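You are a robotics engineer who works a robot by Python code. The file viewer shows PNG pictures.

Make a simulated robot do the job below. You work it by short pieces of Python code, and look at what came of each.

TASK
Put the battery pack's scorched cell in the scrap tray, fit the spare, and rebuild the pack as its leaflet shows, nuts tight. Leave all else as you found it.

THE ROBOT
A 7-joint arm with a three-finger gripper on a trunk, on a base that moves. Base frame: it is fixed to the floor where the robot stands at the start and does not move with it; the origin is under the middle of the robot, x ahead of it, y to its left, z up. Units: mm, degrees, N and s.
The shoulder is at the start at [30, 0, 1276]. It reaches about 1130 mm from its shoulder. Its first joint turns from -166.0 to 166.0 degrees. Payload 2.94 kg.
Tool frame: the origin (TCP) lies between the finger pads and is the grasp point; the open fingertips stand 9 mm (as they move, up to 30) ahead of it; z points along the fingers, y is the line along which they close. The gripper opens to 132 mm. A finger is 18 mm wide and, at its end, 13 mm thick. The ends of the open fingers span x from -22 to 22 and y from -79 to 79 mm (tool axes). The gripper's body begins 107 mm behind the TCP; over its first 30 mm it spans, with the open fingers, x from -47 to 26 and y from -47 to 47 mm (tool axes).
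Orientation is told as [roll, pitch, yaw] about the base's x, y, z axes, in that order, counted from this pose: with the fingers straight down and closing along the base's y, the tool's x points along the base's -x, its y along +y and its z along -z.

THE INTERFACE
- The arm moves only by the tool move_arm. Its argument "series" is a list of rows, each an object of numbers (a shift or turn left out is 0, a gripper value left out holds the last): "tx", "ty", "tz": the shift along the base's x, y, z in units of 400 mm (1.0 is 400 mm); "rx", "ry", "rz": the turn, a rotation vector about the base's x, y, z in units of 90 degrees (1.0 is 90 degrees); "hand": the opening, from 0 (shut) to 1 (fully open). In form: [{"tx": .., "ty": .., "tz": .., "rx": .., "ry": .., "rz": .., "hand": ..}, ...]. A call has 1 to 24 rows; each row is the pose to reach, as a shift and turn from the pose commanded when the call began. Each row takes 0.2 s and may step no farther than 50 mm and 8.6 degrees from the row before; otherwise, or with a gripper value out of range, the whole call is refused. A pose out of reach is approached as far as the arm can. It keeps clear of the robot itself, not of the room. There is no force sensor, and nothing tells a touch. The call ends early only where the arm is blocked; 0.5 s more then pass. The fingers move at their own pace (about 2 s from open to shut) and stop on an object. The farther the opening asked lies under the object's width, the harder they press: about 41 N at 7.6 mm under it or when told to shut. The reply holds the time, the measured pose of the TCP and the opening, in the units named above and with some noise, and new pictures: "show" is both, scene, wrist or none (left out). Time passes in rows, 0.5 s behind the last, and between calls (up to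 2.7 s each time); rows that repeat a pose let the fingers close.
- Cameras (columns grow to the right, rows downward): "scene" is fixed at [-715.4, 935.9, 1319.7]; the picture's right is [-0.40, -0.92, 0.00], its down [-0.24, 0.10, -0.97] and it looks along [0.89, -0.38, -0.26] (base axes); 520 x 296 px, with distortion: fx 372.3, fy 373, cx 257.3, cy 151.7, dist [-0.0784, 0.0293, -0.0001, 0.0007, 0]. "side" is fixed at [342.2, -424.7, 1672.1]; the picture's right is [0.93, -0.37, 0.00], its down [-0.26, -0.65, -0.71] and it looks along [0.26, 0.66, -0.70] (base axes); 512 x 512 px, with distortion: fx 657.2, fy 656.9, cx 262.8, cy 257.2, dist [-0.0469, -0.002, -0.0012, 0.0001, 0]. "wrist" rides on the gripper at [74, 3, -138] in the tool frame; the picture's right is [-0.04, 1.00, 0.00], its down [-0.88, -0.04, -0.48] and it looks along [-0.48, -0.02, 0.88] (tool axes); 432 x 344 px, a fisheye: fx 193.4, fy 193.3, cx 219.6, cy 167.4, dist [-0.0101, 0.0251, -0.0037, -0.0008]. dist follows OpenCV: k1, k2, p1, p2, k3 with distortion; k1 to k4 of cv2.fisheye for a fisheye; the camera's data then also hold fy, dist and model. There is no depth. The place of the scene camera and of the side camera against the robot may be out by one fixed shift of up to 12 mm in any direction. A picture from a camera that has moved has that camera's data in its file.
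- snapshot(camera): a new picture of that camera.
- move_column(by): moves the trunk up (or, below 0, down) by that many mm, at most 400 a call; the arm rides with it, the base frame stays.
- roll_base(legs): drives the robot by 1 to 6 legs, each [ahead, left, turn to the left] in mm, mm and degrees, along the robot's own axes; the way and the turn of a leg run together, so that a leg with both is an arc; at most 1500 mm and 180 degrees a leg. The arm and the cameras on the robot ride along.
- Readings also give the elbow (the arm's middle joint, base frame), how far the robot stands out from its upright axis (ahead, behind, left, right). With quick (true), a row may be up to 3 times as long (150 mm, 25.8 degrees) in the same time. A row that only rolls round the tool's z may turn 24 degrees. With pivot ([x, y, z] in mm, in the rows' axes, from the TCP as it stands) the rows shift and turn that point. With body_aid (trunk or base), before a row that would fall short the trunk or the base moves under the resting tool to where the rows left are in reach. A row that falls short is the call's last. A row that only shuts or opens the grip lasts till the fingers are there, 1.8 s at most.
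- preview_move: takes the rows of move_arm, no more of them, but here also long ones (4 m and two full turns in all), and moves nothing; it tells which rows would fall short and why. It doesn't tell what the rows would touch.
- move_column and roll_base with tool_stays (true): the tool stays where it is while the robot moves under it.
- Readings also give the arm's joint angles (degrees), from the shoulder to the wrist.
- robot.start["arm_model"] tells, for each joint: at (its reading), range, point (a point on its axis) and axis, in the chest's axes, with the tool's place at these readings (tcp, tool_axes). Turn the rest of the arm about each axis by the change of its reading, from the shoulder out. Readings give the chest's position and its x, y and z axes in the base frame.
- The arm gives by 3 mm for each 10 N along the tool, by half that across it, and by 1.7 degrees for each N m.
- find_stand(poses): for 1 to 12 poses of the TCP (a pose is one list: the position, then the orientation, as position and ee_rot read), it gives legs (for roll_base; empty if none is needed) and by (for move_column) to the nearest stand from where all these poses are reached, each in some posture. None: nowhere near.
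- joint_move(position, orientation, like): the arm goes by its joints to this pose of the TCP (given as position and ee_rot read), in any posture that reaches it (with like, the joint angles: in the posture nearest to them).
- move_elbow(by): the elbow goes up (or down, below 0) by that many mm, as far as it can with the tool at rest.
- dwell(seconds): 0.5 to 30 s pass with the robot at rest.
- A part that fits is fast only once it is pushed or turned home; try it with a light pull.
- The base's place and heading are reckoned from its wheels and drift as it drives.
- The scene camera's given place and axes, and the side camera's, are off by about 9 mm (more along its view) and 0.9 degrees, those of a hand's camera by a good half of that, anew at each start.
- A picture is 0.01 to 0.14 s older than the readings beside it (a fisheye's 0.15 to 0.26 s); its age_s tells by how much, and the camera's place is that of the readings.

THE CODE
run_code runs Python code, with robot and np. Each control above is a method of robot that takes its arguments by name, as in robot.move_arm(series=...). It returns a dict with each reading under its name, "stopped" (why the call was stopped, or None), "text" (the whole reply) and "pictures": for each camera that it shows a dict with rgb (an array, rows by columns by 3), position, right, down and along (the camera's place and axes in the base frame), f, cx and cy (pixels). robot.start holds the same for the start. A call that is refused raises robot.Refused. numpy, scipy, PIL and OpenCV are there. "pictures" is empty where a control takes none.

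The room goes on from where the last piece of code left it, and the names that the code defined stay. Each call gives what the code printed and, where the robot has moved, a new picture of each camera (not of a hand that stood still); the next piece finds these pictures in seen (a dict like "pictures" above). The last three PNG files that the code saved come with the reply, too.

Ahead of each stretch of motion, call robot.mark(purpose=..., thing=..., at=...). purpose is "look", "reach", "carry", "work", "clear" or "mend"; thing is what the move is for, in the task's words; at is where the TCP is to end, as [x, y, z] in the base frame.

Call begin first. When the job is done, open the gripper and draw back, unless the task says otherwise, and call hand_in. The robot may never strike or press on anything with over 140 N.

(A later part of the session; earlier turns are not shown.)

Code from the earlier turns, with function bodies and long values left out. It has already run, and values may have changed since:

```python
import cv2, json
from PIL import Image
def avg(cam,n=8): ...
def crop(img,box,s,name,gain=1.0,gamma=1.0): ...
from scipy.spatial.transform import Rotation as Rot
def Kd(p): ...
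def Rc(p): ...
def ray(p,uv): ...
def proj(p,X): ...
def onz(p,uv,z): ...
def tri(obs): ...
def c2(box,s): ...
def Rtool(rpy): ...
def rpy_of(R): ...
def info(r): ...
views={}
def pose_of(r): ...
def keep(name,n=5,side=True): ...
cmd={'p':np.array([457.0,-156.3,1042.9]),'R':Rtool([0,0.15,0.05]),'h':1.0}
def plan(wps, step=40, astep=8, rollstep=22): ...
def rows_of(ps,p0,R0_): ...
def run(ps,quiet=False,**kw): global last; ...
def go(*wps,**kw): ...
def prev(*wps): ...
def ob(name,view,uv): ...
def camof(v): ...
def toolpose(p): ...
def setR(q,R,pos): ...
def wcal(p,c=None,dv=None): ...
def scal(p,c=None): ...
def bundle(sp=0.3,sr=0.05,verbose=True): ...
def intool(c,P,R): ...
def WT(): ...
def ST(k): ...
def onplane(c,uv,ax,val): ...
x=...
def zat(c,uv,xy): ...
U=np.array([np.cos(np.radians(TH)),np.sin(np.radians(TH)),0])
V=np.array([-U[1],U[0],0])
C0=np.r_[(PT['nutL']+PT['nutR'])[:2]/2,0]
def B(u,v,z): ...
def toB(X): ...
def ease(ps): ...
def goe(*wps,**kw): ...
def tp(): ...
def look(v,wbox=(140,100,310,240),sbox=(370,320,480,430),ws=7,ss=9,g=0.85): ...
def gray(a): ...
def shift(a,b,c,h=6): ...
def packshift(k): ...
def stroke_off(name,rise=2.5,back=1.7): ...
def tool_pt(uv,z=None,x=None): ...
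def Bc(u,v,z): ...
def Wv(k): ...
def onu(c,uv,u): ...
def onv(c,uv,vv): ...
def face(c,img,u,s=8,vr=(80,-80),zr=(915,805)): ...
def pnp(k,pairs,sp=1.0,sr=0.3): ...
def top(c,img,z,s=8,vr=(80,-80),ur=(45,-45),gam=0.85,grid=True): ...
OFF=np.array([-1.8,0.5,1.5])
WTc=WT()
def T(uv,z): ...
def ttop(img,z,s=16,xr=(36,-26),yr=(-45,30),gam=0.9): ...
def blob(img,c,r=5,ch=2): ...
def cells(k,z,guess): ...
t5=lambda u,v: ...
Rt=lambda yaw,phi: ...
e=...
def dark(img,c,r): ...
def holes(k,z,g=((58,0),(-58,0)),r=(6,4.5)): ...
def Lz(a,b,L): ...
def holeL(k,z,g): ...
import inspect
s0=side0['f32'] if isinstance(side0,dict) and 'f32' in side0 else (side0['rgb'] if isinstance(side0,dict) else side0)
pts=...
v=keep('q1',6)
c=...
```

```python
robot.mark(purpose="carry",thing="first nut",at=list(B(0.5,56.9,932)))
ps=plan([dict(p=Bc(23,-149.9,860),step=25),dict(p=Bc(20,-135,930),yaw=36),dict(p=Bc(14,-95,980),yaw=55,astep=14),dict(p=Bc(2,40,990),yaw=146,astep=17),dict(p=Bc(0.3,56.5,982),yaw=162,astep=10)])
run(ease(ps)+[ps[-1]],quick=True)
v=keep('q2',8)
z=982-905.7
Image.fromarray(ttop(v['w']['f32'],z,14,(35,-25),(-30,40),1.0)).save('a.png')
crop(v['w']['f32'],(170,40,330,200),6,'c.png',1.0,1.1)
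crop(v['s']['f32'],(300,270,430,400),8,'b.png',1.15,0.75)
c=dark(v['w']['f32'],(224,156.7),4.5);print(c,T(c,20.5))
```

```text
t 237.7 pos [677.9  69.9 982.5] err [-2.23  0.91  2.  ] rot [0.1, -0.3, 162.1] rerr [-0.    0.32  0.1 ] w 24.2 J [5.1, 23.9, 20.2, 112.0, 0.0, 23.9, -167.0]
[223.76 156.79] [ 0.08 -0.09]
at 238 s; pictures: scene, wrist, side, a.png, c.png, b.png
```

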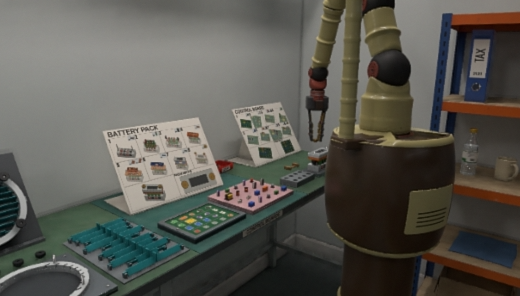

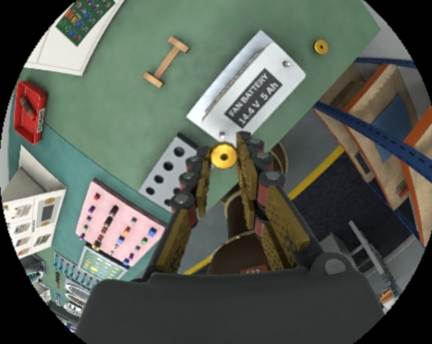

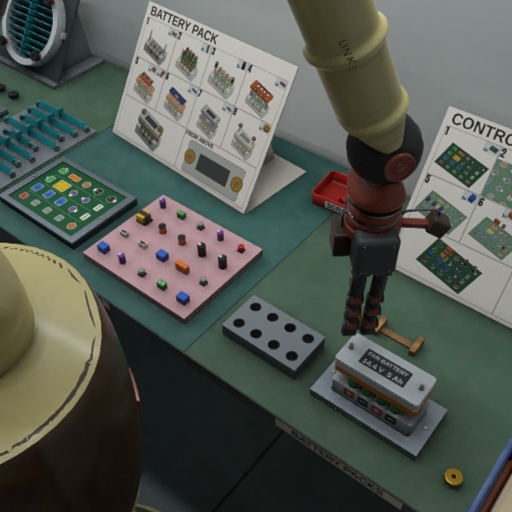

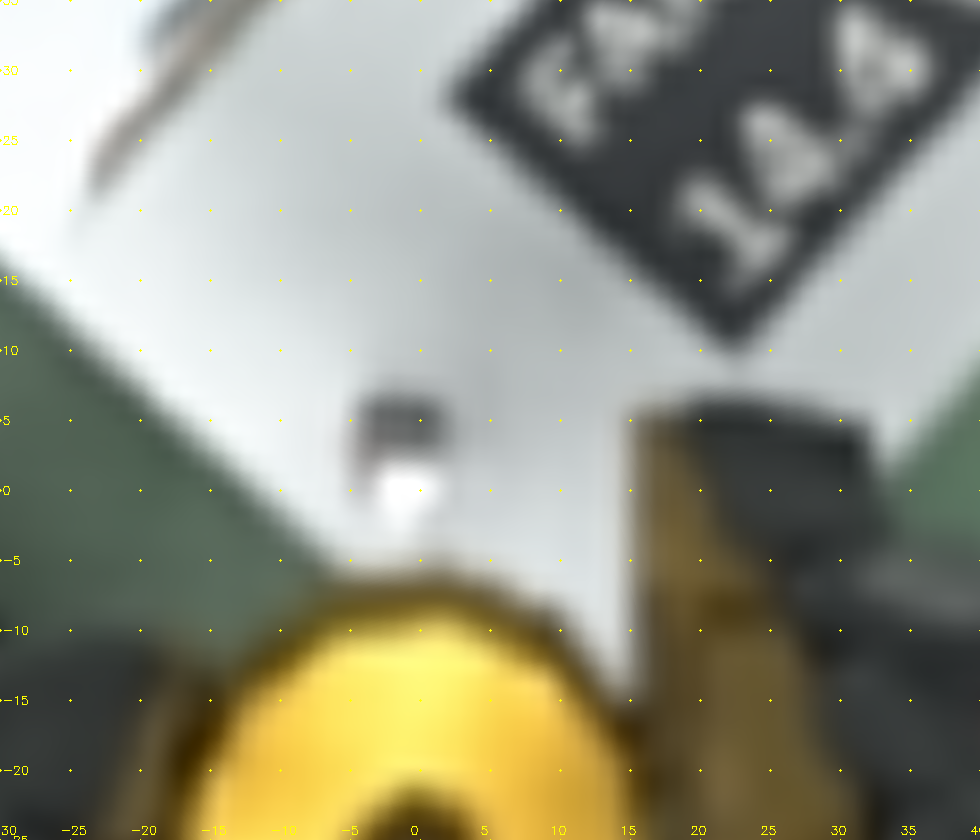

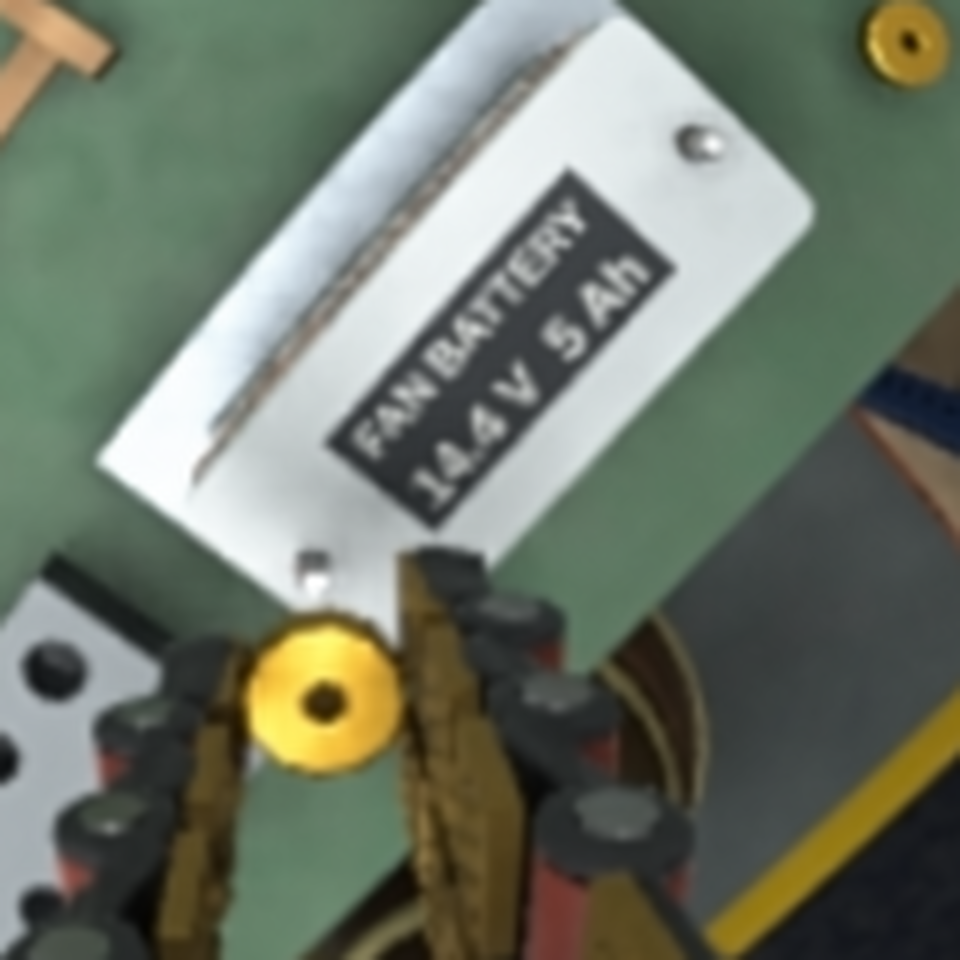

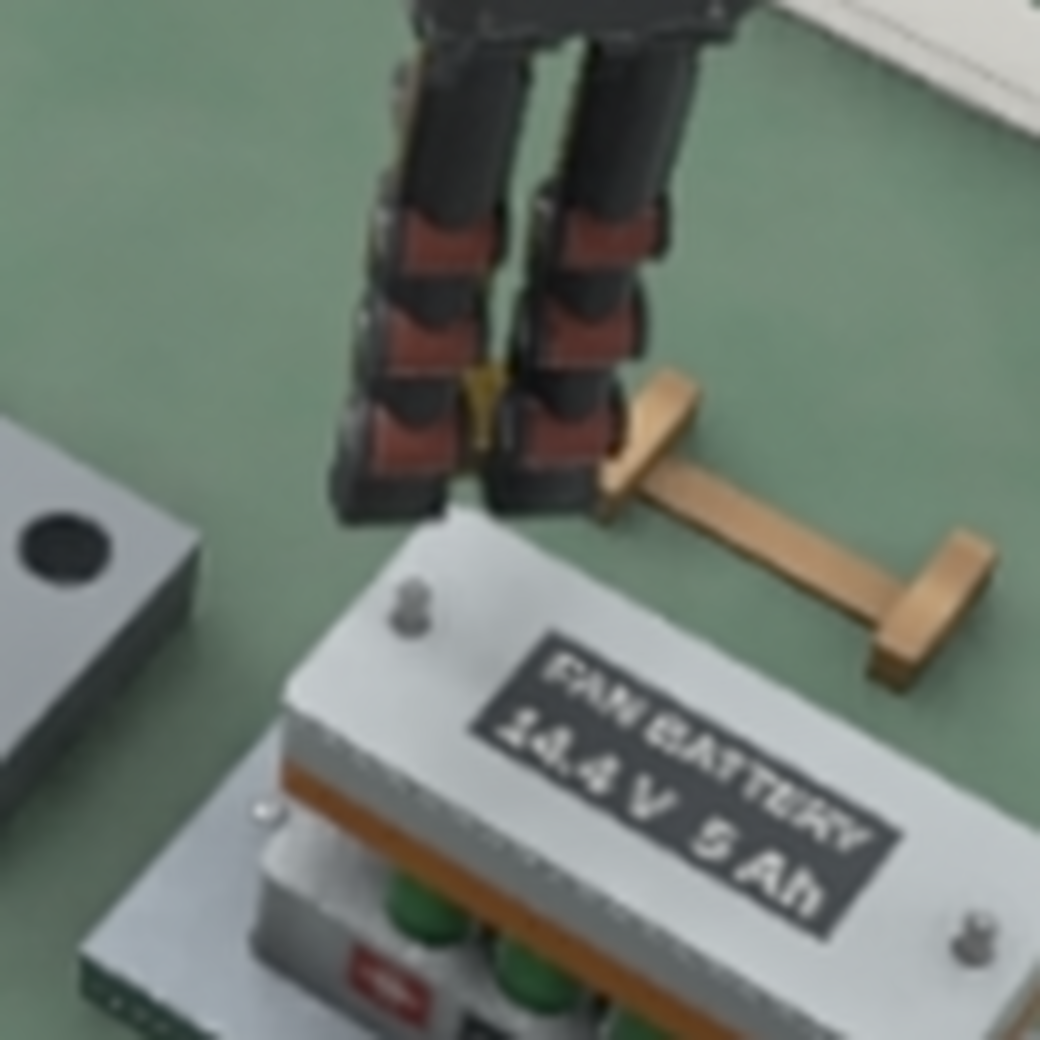

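```python
from scipy.optimize import least_squares
from scipy.ndimage import map_coordinates, gaussian_filter
def labpts(v,ztcp,du=15,dv=36,st=0.7):
    # grid on the cover's label, in the tool frame of view v (nominal pose)
    P=v['cmdP']+OFF;P=np.array([P[0],P[1],ztcp]);R=v['cmdR']
    uu,vv=np.meshgrid(np.arange(-du,du,st),np.arange(-dv,dv,st))
    X=C0+uu.reshape(-1,1)*U+(vv.reshape(-1,1)-1)*V;X[:,2]=895.3
    return (X-P)@R
def samp(img,X,sig=0.6):
    q=proj(WTc,X);g=gaussian_filter(img.mean(2),sig);return map_coordinates(g,[q[:,1],q[:,0]],order=1,mode='nearest')
def track(va,Xa,vb,t0,yaw0=0):
    Ia=samp(va['w']['f32'],Xa,0.5);Ia=(Ia-Ia.mean())/Ia.std()
    x=np.r_[t0,yaw0].astype(float)
    for sig in(2.0,0.7):
        g=gaussian_filter(vb['w']['f32'].mean(2),sig);Ia=samp(va['w']['f32'],Xa,sig*0.8);Ia=(Ia-Ia.mean())/Ia.std()
        def f(x):
            X=Xa@Rot.from_rotvec([0,0,np.radians(x[3])]).as_matrix().T+x[:3];q=proj(WTc,X)
            I=map_coordinates(g,[q[:,1],q[:,0]],order=1,mode='nearest');return (I-I.mean())/I.std()-Ia
        r=least_squares(f,x,diff_step=None,x_scale=1,loss='soft_l1',f_scale=0.3);x=r.x
    return x,np.sqrt(np.mean(r.fun**2))
q2=views['q2'];Xa=labpts(q2,982.2,17,37)
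st=blob(q2['w']['f32'],proj(WTc,np.array([[-0.3,-0.8,76.5]]))[0],2.6);print('stud',st,T(st,76.5))
robot.mark(purpose="carry",thing="first nut",at=list(B(0.5,56.9,932)))
goe(dict(p=Bc(0.4,57.4,945),step=20));go(dict(n=1),quiet=True)
v=keep('q3',8)
x,e=track(q2,Xa,v,[0,0,-37]);print(x,e)
print('stud now',Rot.from_rotvec([0,0,np.radians(x[3])]).apply(np.r_[T(st,76.5),76.5])+x[:3])
c=dark(v['w']['f32'],(224,156.7),4.5);print('nut',T(c,20.5))
look(v,(170,60,330,200),(300,290,410,400),6,9,1.0)
```

```text
Traceback (most recent call last):
  File "code85", line 22, in <module>
    st=blob(q2['w']['f32'],proj(WTc,np.array([[-0.3,-0.8,76.5]]))[0],2.6);print('stud',st,T(st,76.5))
  File "code45", line 16, in blob
    a=img[...,ch];x,y=c
                  ^^^
TypeError: cannot unpack non-iterable numpy.float64 object
at 238 s; pictures: none, as the robot has not moved
```

```python
st=blob(q2['w']['f32'],np.ravel(proj(WTc,np.array([[-0.3,-0.8,76.5]]))),2.6);print('stud',st,T(st,76.5))
robot.mark(purpose="carry",thing="first nut",at=list(B(0.5,56.9,932)))
ps=plan([dict(p=Bc(0.4,57.4,945),step=20)]);run(ease(ps)+[ps[-1]])
v=keep('q3',8)
x,e=track(q2,Xa,v,[0,0,-37]);print(x,e)
print('stud now',Rot.from_rotvec([0,0,np.radians(x[3])]).apply(np.r_[T(st,76.5),76.5])+x[:3])
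c=dark(v['w']['f32'],(224,156.7),4.5);print('nut',T(c,20.5))
look(v,(170,60,330,200),(300,290,410,400),6,9,1.0)
```

```text
stud [222.07 137.31] [-0.89 -1.13]
t 238.8 pos [679.3  69.4 945.3] err [-0.46 -0.42  1.8 ] rot [0.1, -0.3, 162.1] rerr [-0.    0.32  0.1 ] w 24.2 J [5.1, 27.5, 22.1, 110.3, 0.0, 20.0, -167.1]
[ -0.81  -0.18 -37.19  -0.06] 0.3249303
stud now [-1.69 -1.31 39.31]
nut [ 0.12 -0.02]
at 239 s; pictures: scene, wrist, side, a.png, b.png
```

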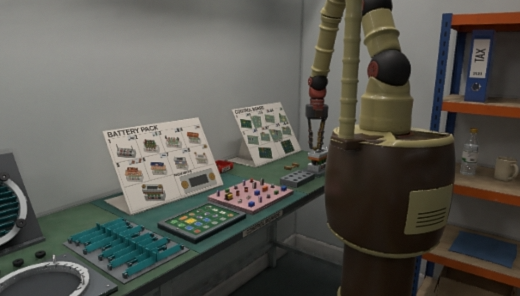

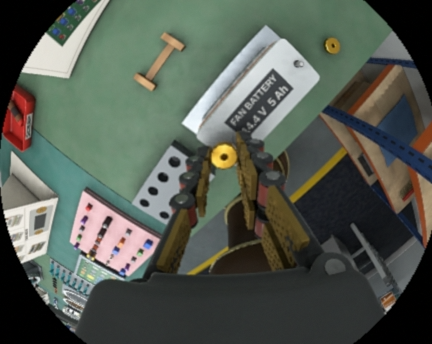

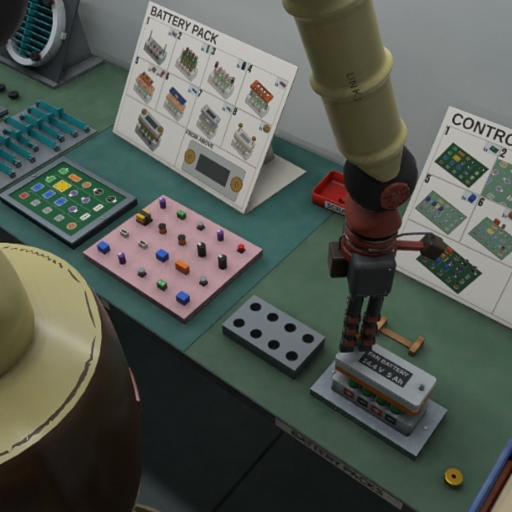

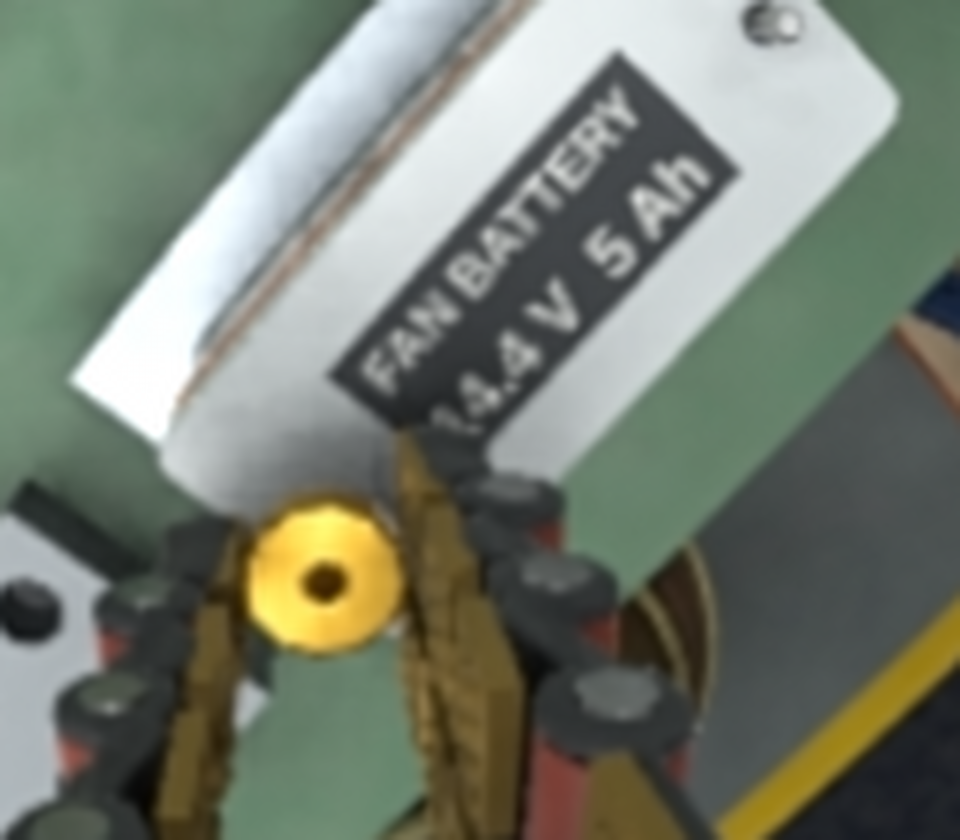

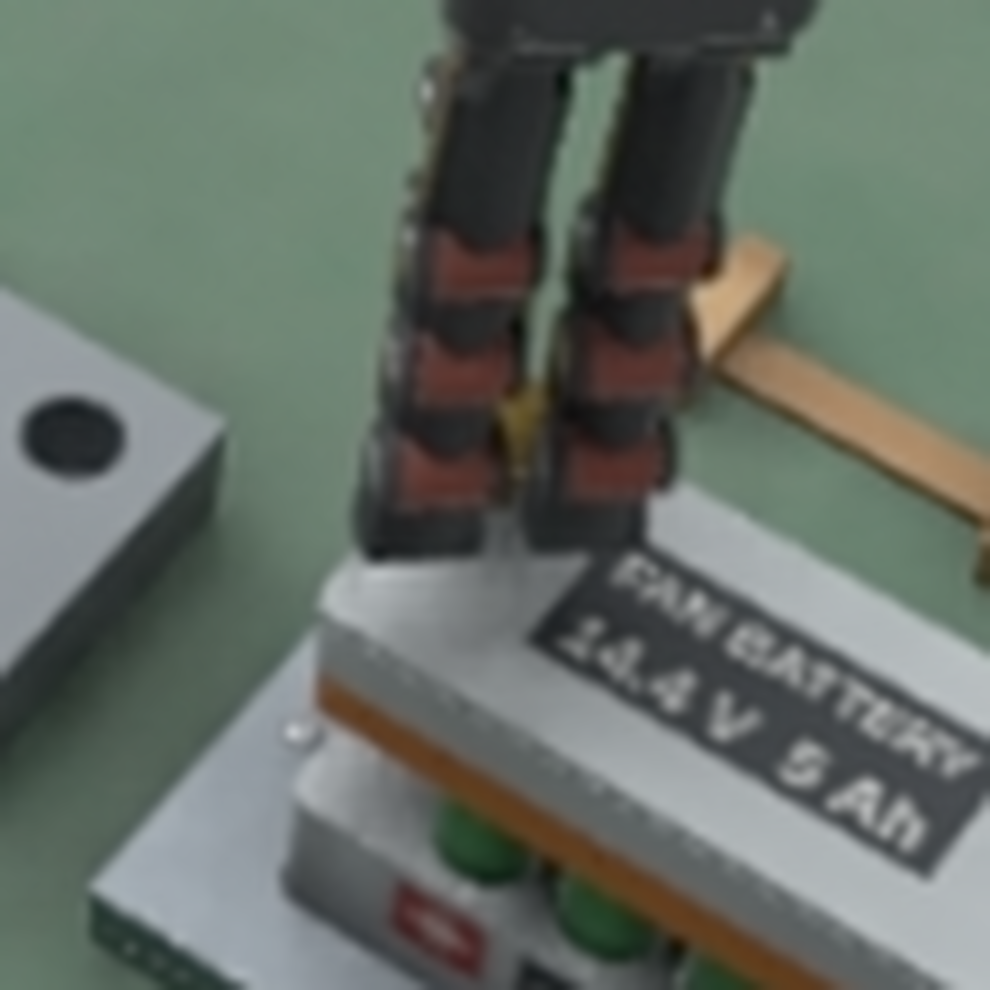

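```python
def labpts2(v,ztcp,ur=(-17,17),vr=(-38,22),st=0.7):
    P=v['cmdP']+OFF;P=np.array([P[0],P[1],ztcp]);R=v['cmdR']
    uu,vv=np.meshgrid(np.arange(*ur,st),np.arange(*vr,st))
    X=C0+uu.reshape(-1,1)*U+(vv.reshape(-1,1)-1)*V;X[:,2]=895.3
    return (X-P)@R
Xa=labpts2(q2,982.2)
S2=np.array([-0.4,-0.8,76.5])
for k in ['q3','l0','l1','l2','l3','l4','l5']:
    vv=views[k];yaw=vv['r']['ee_rot'][2]
    if abs(yaw-162)>3: print(k,'yaw',yaw);continue
    x,e=track(q2,Xa,vv,[0,0,vv['r']['position'][2]-982.2])
    c=dark(vv['w']['f32'],(224,156.9),4.5)
    print(k,yaw,vv['r']['position'],np.round(x,2),round(e,2),'stud',Rot.from_rotvec([0,0,np.radians(x[3])]).apply(S2)+x[:3],'nut',T(c,20.5))
Image.fromarray(np.hstack([ttop(q2['w']['f32'],76.5,30,(10,-6),(-8,8),2.0),ttop(q2['w']['f32'],86.9,30,(8,-8),(-8,8),2.0)])).save('a.png')
```

```text
q3 162.1 [679.3, 69.4, 945.3] [ -0.74  -0.32 -37.5    0.  ] 0.14 stud [-1.14 -1.12 39.  ] nut [ 0.12 -0.02]
l0 yaw -165.9
l1 162.0 [677.8, 70.4, 928.1] [  0.04   1.58 -54.7   -2.87] 0.21 stud [-0.4  0.8 21.8] nut [-2.1   0.31]
l2 162.0 [677.9, 72.2, 929.4] [  0.77   1.71 -54.5   -3.7 ] 0.2 stud [ 0.32  0.93 22.  ] nut [-1.35  0.29]
l3 162.3 [677.3, 72.4, 931.1] [  0.6    2.05 -53.05  -2.98] 0.19 stud [ 0.16  1.27 23.45] nut [-1.15  0.62]
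l4 162.1 [678.1, 71.3, 931.5] [ -0.3    1.96 -52.61  -0.77] 0.19 stud [-0.71  1.16 23.89] nut [-2.13  0.58]
l5 162.0 [677.8, 72.4, 936.6] [ -0.03   1.7  -47.65  -0.14] 0.18 stud [-0.43  0.9  28.85] nut [-0.51 -0.02]
at 239 s; pictures: a.png
```

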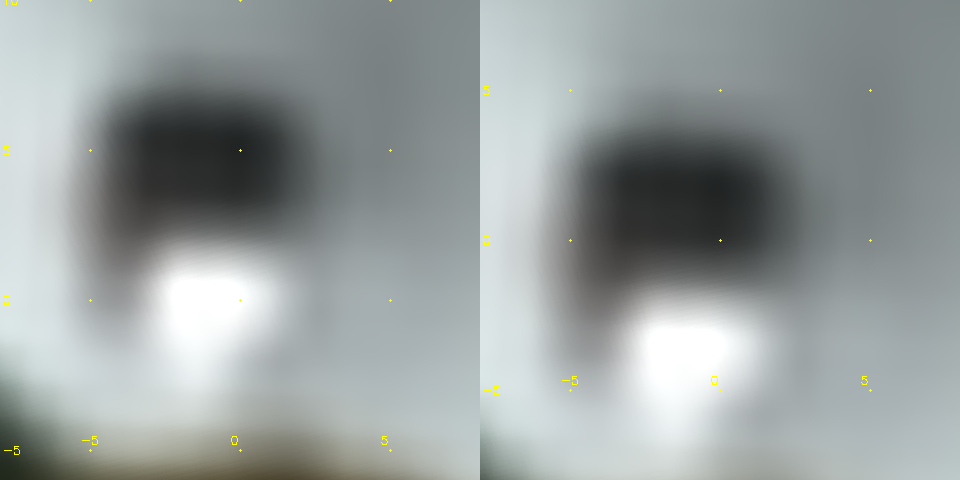

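```python
S2=np.array([-0.2,-1.0,76.5])
def rep(name,ref=None,n=8):
    v=keep(name,n)
    x,e=track(q2,Xa,v,[0,0,v['r']['position'][2]-982.2])
    c=dark(v['w']['f32'],(224,156.9),4.5)
    print(name,np.round(x,2),round(e,2),'stud',Rot.from_rotvec([0,0,np.radians(x[3])]).apply(S2)+x[:3],'nut',T(c,20.5))
    return v
go(dict(d=[-0.7,1.8,-2.5]),dict(n=1))
v=rep('q4')
```

```text
t 239.4 pos [677.7  71.3 942.8] err [-1.36 -0.32  1.8 ] rot [0.1, -0.3, 162.1] rerr [-0.    0.32  0.1 ] w 24.2 J [4.9, 27.7, 22.3, 110.2, -0.1, 19.8, -166.7]
q4 [  0.31   0.34 -39.32  -0.  ] 0.14 stud [ 0.11 -0.66 37.18] nut [ 0.13 -0.06]
at 239 s; pictures: scene, wrist, side
```

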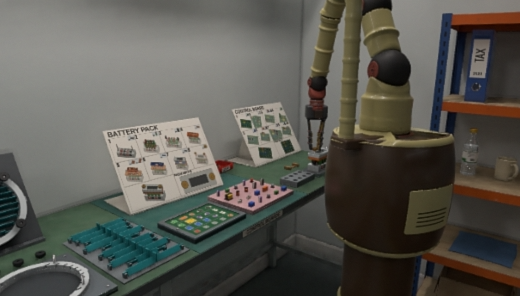

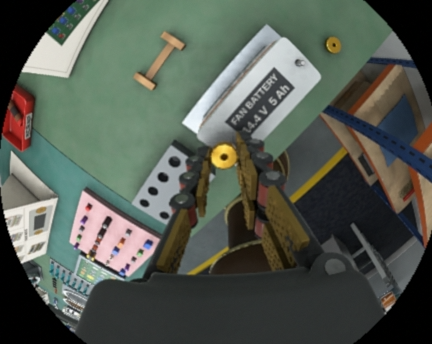

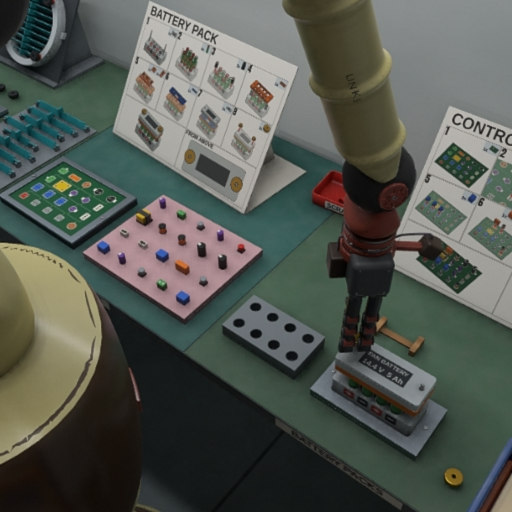

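```python
go(dict(d=[0.05,0.55,-1.5]),dict(d=[0,0,-5],step=2.5),dict(n=1))
v=rep('q5')
look(v,(170,60,330,200),(300,290,410,400),6,9,1.0)
```

```text
t 240.4 pos [679.1  71.1 935.8] err [-0.01 -1.07  1.3 ] rot [0.2, -0.4, 162.1] rerr [-0.07  0.44  0.1 ] w 24.2 J [4.8, 28.3, 22.5, 109.9, -0.3, 19.3, -166.4]
q5 [  0.18   1.64 -43.62  -0.03] 0.15 stud [-0.02  0.64 32.88] nut [ 0.13 -0.05]
at 240 s; pictures: scene, wrist, side, a.png, b.png
```

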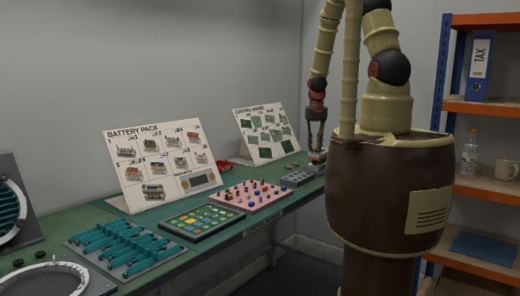

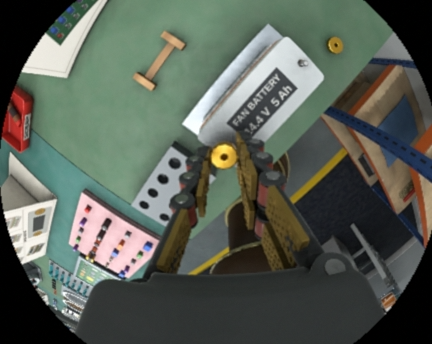

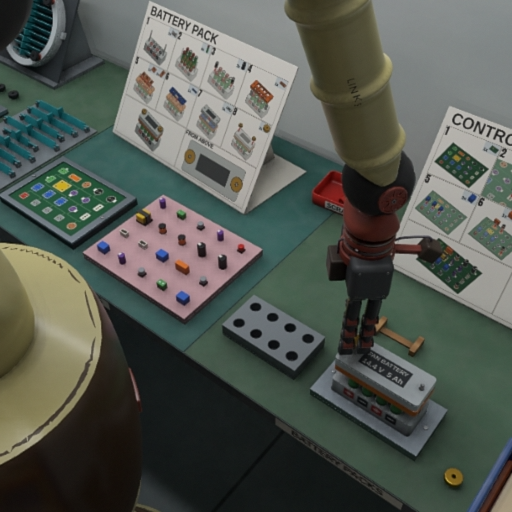

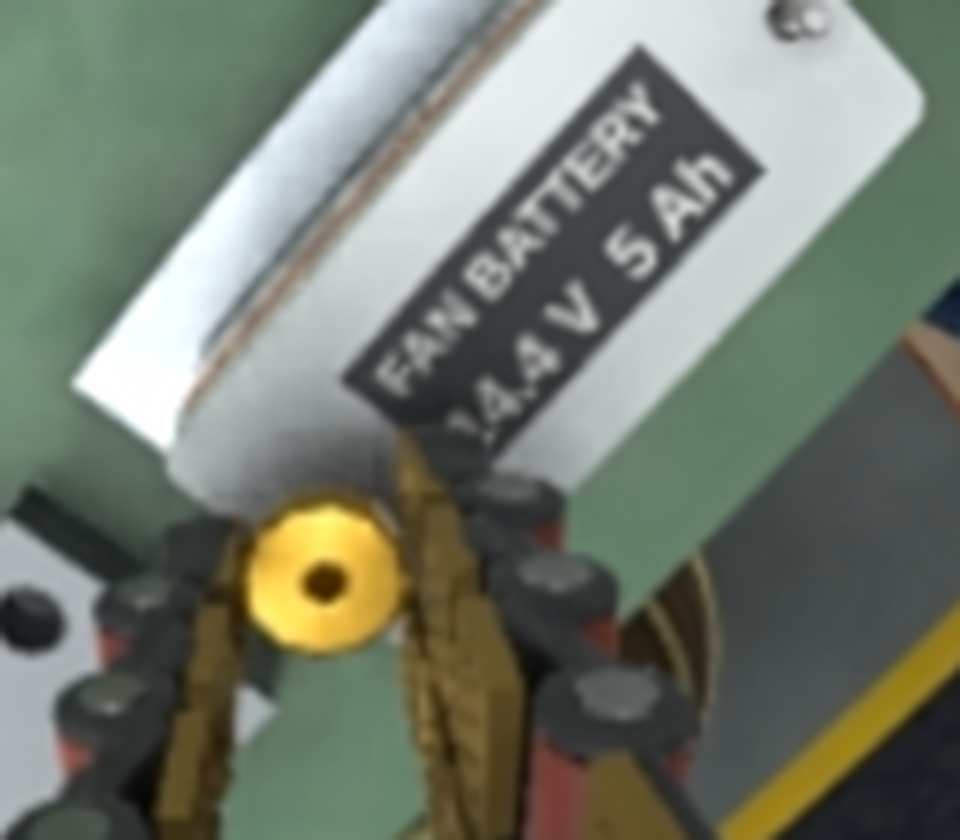

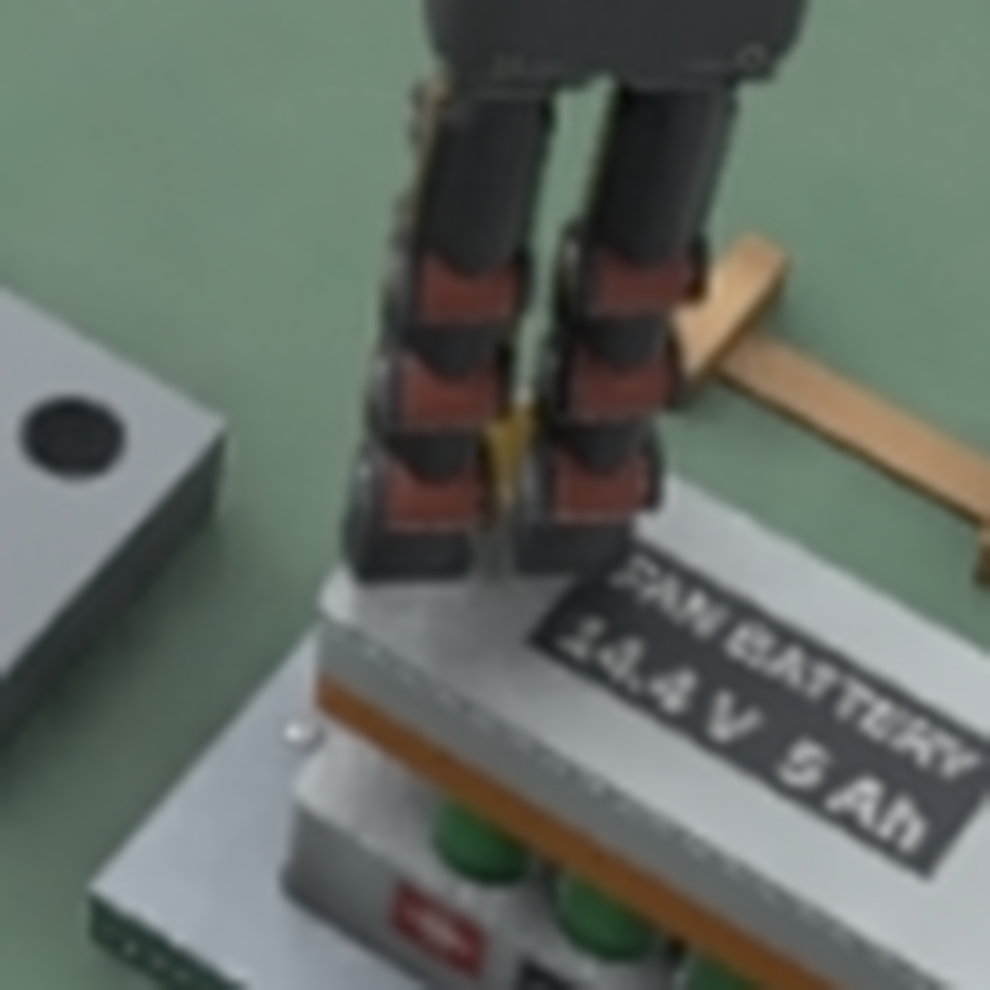

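```python
v=rep('q5b')
for a,b in [('q3','q4'),('q4','q5b'),('l5','q5b'),('l4','q5b')]:
    A=views[a]['s']['f32'];Bq=views[b]['s']['f32']
    print(a,b,[np.round(shift(A,Bq,c,6),2) for c in [(351,321),(368,321),(349,342),(366,342),(372,285)]], np.round(shift(A,Bq,(385,370),6),2))
print([ (k,views[k]['r']['joint angles'],views[k]['r']['position']) for k in ['q3','q4','q5','l5','l4']])
```

```text
q5b [  0.18   1.64 -43.62  -0.03] 0.15 stud [-0.02  0.64 32.88] nut [ 0.13 -0.06]
q3 q4 [array([-1.25,  0.13], dtype=float32), array([-1.33,  0.34], dtype=float32), array([-1.17,  0.08], dtype=float32), array([-0.93,  0.07], dtype=float32), array([nan, nan])] [ 0.02 -0.02]
q4 q5b [array([nan, nan]), array([-0.25,  2.39], dtype=float32), array([nan, nan]), array([-0.14,  1.71], dtype=float32), array([-0.83,  3.74], dtype=float32)] [-0.01 -0.  ]
l5 q5b [array([ 0.71, -1.51], dtype=float32), array([ 0.65, -1.36], dtype=float32), array([ 0.52, -1.39], dtype=float32), array([ 0.5 , -1.53], dtype=float32), array([nan, nan])] [ 0.47 -0.6 ]
l4 q5b [array([nan, nan]), array([ 0.95, -3.99], dtype=float32), array([nan, nan]), array([ 5.46, -0.7 ], dtype=float32), array([0.42, 2.22], dtype=float32)] [ 0.16 -0.52]
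[('q3', [5.1, 27.5, 22.1, 110.3, 0.0, 20.0, -167.1], [679.3, 69.4, 945.3]), ('q4', [4.9, 27.7, 22.3, 110.2, -0.1, 19.8, -166.7], [677.7, 71.3, 942.8]), ('q5', [4.8, 28.3, 22.5, 109.9, -0.3, 19.3, -166.4], [679.1, 71.1, 935.8]), ('l5', [5.0, 16.3, 43.1, 97.1, 0.1, 23.3, -167.1], [677.8, 72.4, 936.6]), ('l4', [5.2, 16.8, 43.0, 97.1, 0.6, 22.8, -167.7], [678.1, 71.3, 931.5])]
at 240 s; pictures: none, as the robot has not moved
```

```python
def tile(keys,box,s=9,key='s',g=0.75,gain=1.15):
    ims=[]
    for k in keys:
        img=views[k][key]['f32'] if isinstance(k,str) else k
        a=np.clip(((np.clip(img,0,255)/255)**g)*gain,0,1)[box[1]:box[3],box[0]:box[2]]
        a=(np.clip(cv2.resize(a.astype(np.float32),None,fx=s,fy=s,interpolation=cv2.INTER_LANCZOS4),0,1)*255).astype(np.uint8).copy()
        if isinstance(k,str):cv2.putText(a,k,(5,20),0,0.7,(255,255,0),2)
        for y in range(0,a.shape[0],10*s): cv2.line(a,(0,y),(14,y),(255,255,0),1)
        ims.append(a)
    return np.hstack(ims)
Image.fromarray(tile(['q4','q5b','l5','l4'],(332,290,380,365),8)).save('a.png')
Image.fromarray(tile(['q4','q5b','l5'],(190,55,325,190),4,'w',1,1)).save('b.png')
def shift2(a,b,c,hx,hy,t0=(0,0)):
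    x,y=c;A=gray(a)[y-hy:y+hy+1,x-hx:x+hx+1];Bq=gray(b)[y-hy-8:y+hy+9,x-hx-8:x+hx+9]
    r=cv2.matchTemplate(Bq,A,cv2.TM_CCOEFF_NORMED);iy,ix=np.unravel_index(r.argmax(),r.shape)
    M=np.float32([[1,0,ix],[0,1,iy]])
    try: cc,M=cv2.findTransformECC(A.copy(),Bq.copy(),M,cv2.MOTION_TRANSLATION,(3,100,1e-6),None,1)
    except Exception: cc=0
    return np.round(M[:,2]-8,2),round(cc,2)
for a,b in [('q3','q4'),('q4','q5b'),('l5','q5b'),('l4','l5')]:
    print(a,b,shift2(views[a]['s']['f32'],views[b]['s']['f32'],(358,330),12,12),shift2(views[a]['s']['f32'],views[b]['s']['f32'],(366,272),12,14))
```

```text
q3 q4 (array([-1.22,  0.08], dtype=float32), 0.97) (array([-1.38,  0.41], dtype=float32), 1.0)
q4 q5b (array([-0.28,  2.41], dtype=float32), 0.97) (array([-0.25,  2.94], dtype=float32), 1.0)
l5 q5b (array([ 0.64, -1.35], dtype=float32), 0.95) (array([ 1.49, -1.82], dtype=float32), 0.99)
l4 l5 (array([ 0.11, -2.36], dtype=float32), 0.97) (array([-0.46, -2.99], dtype=float32), 0.97)
at 240 s; pictures: a.png, b.png
```

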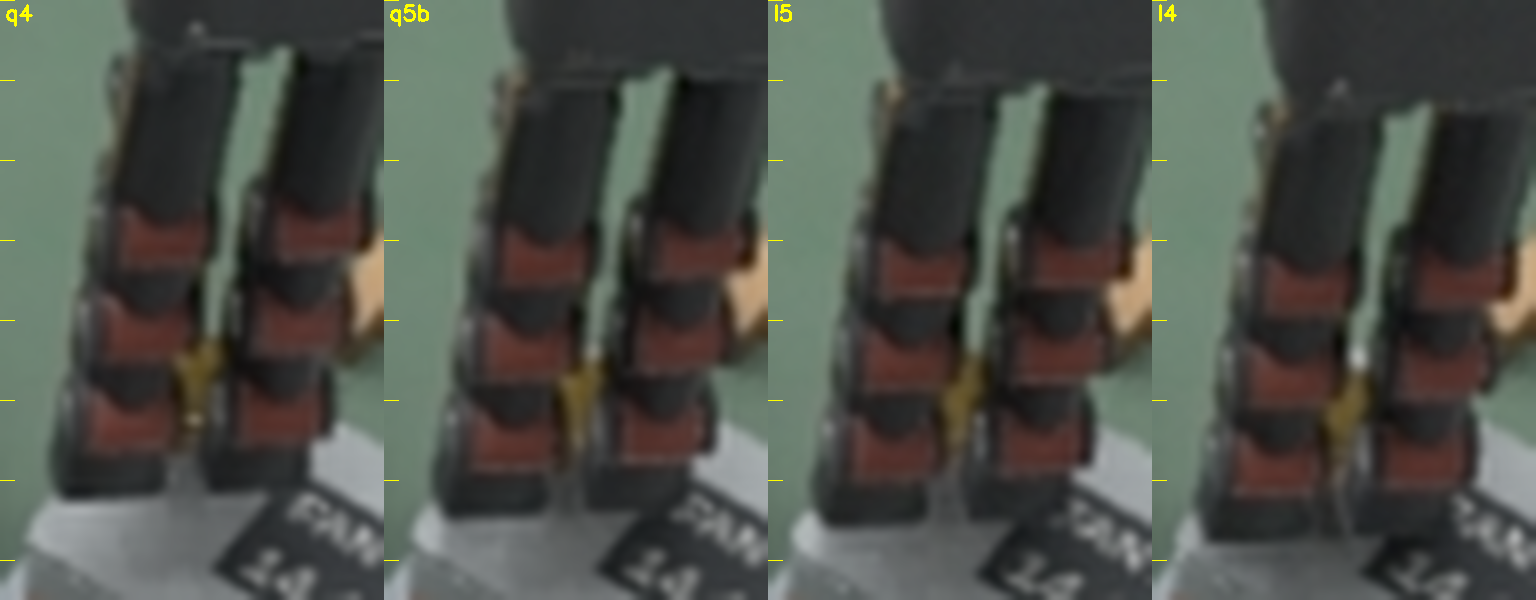

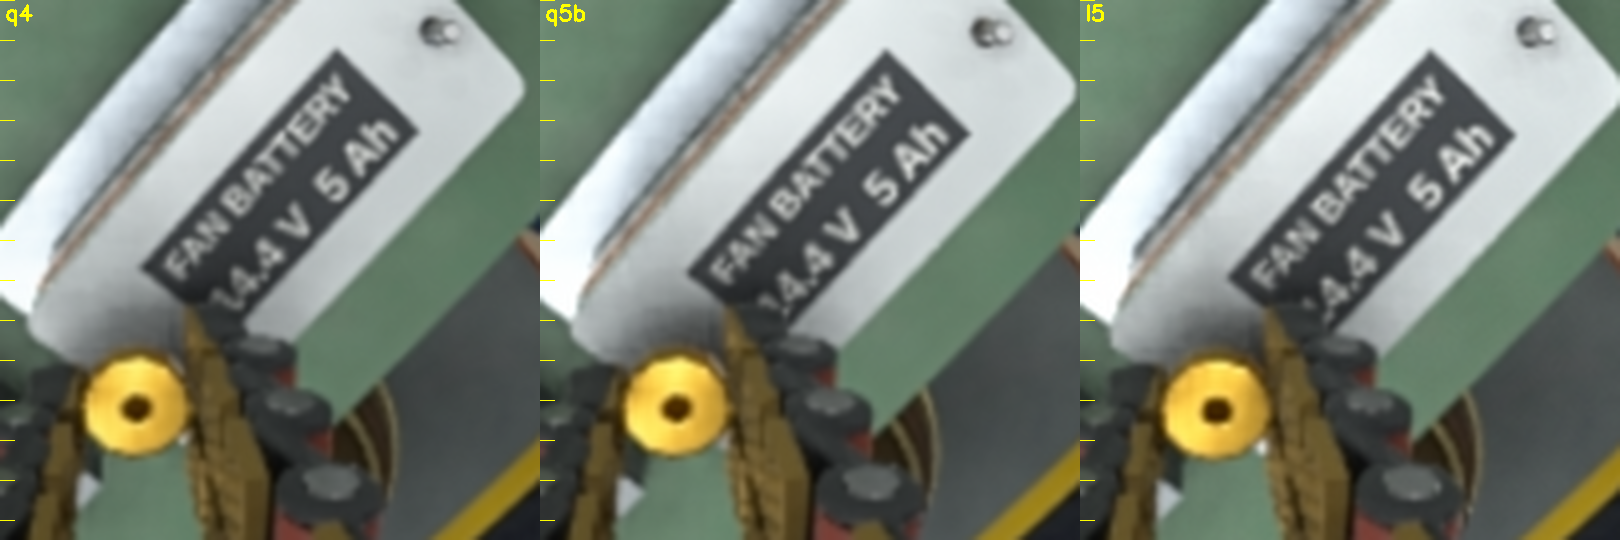

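```python
go(dict(d=[0,-0.2,-6],step=3),dict(n=1))
v=rep('q6')
for a,b in [('q5b','q6'),('l4','q6'),('l1','q6')]:
    print(a,b,shift2(views[a]['s']['f32'],views[b]['s']['f32'],(358,332),12,12),shift2(views[a]['s']['f32'],views[b]['s']['f32'],(366,274),12,14))
Image.fromarray(tile(['q5b','q6','l4','l1'],(332,290,380,365),8)).save('a.png')
Image.fromarray(tile(['q6','l4','l1'],(195,125,255,185),9,'w',1,1)).save('b.png')
print(cmd['p'])
```

```text
t 241.2 pos [677.8  70.5 933.4] err [-1.31 -1.47  4.9 ] rot [0.2, -0.2, 162.1] rerr [-0.13  0.25  0.1 ] w 24.2 J [4.8, 28.6, 22.7, 109.7, -0.4, 18.8, -166.3]
q6 [ -0.06   0.95 -48.82   0.15] 0.18 stud [-0.26 -0.05 27.68] nut [-0.26  0.02]
q5b q6 (array([-0.53,  1.58], dtype=float32), 0.95) (array([-0.81,  1.86], dtype=float32), 1.0)
l4 q6 (array([ 0.09, -1.45], dtype=float32), 0.95) (array([-0.2 , -3.08], dtype=float32), 0.98)
l1 q6 (array([ 0.44, -2.72], dtype=float32), 0.95) (array([-0.05, -4.01], dtype=float32), 0.98)
[679.11  71.97 928.5 ]
at 241 s; pictures: scene, wrist, side, a.png, b.png
```

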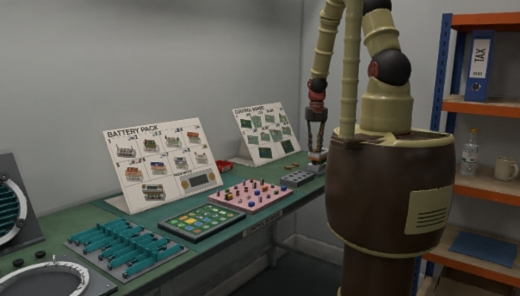

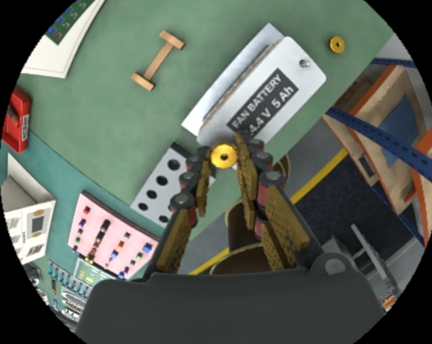

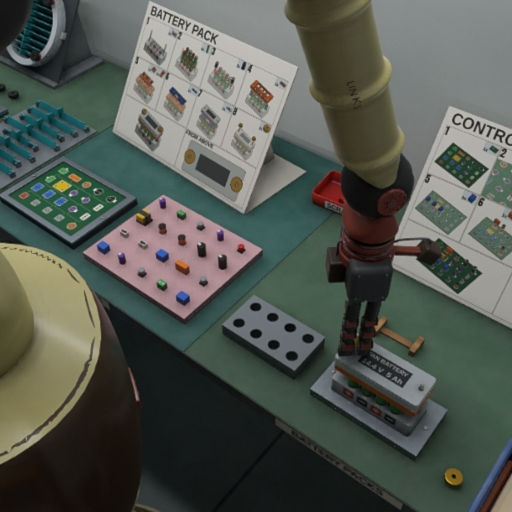

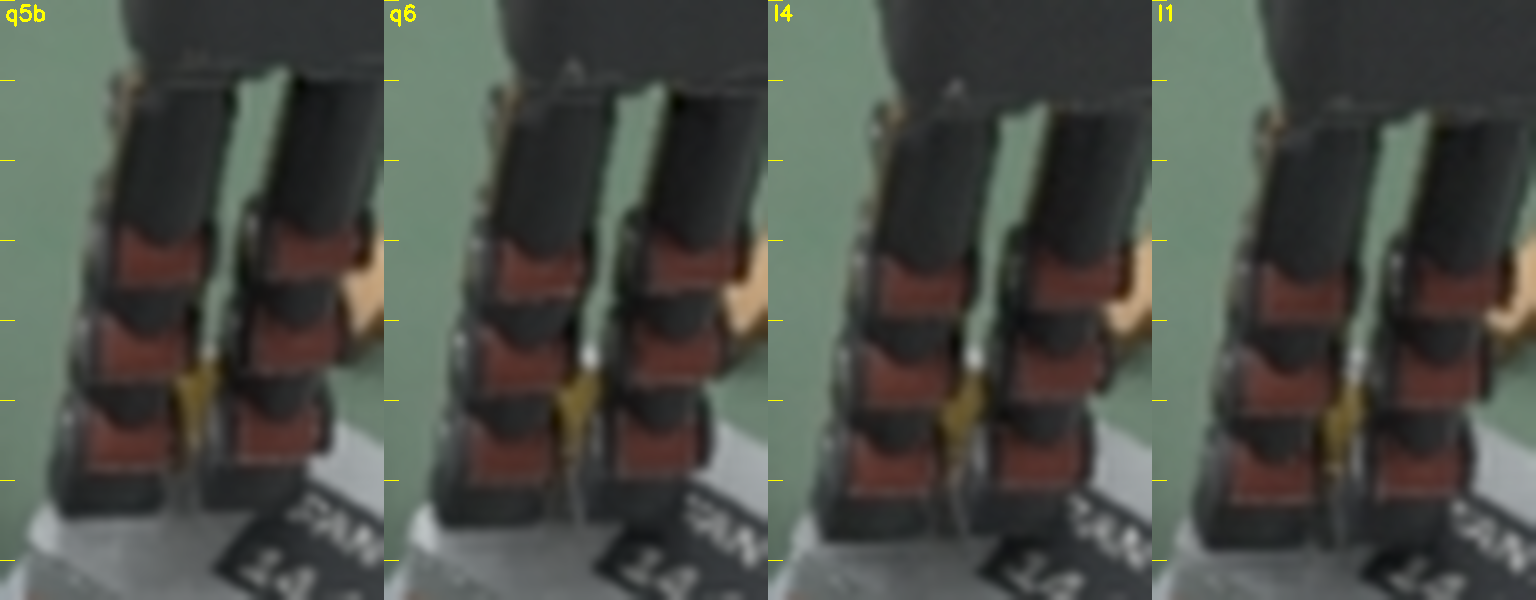

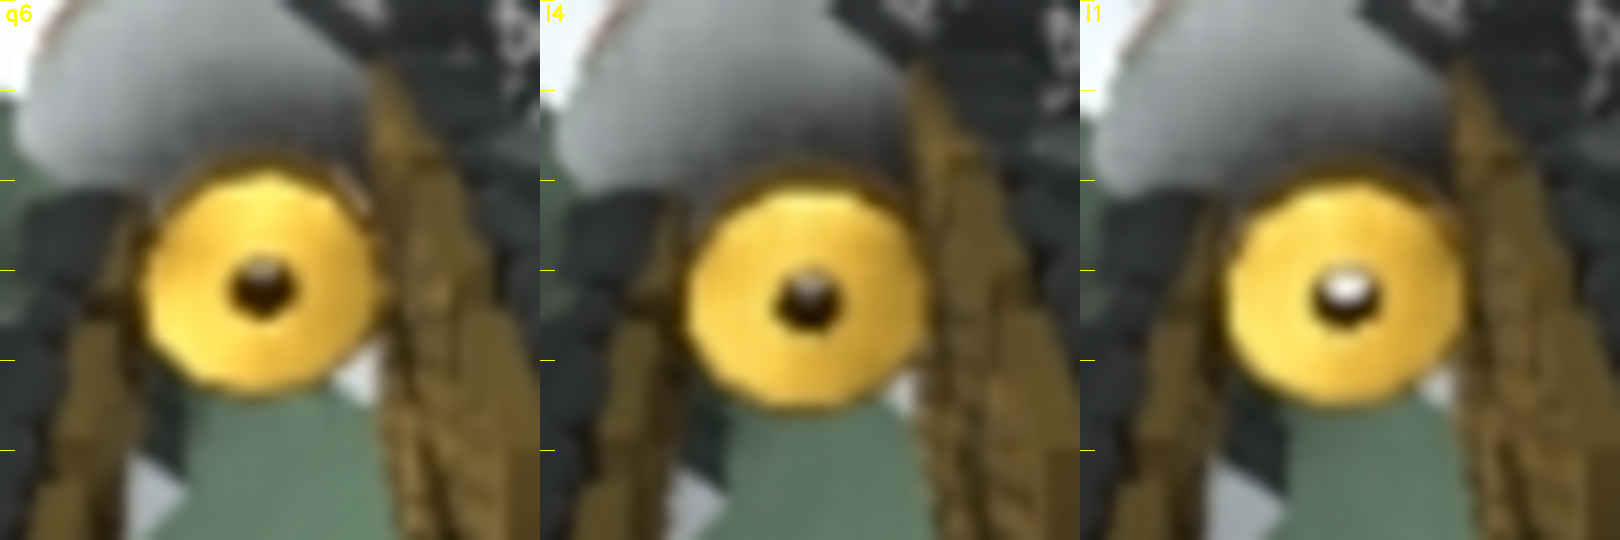

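```python
robot.mark(purpose="work",thing="first nut",at=list(B(0.5,56.9,928)))
r=go(dict(dyaw=-8,d=[0,0,0.5]),dict(dyaw=-316,astep=23),dict(dyaw=-6),dict(n=1))
v=keep('q7',6)
Image.fromarray(tile(['q6','q7','l0'],(195,125,255,185),9,'w',1,1)).save('b.png')
Image.fromarray(tile(['q6','q7','l0'],(325,290,390,365),8)).save('a.png')
print(shift2(s0,v['s']['f32'],(390,420),8,8),shift2(views['q6']['s']['f32'],v['s']['f32'],(390,375),10,10))
```

```text
t 244.8 pos [678.4  71.7 932.8] err [-0.71 -0.27  3.8 ] rot [0.2, 0.1, -167.9] rerr [-0.17 -0.14  0.1 ] w 24.2 J [4.7, 25.8, 27.6, 107.0, -0.5, 19.2, 163.8]
(array([-0.44, -0.3 ], dtype=float32), 0.99) (array([-0.01,  0.  ], dtype=float32), 1.0)
at 245 s; pictures: scene, wrist, side, b.png, a.png
```

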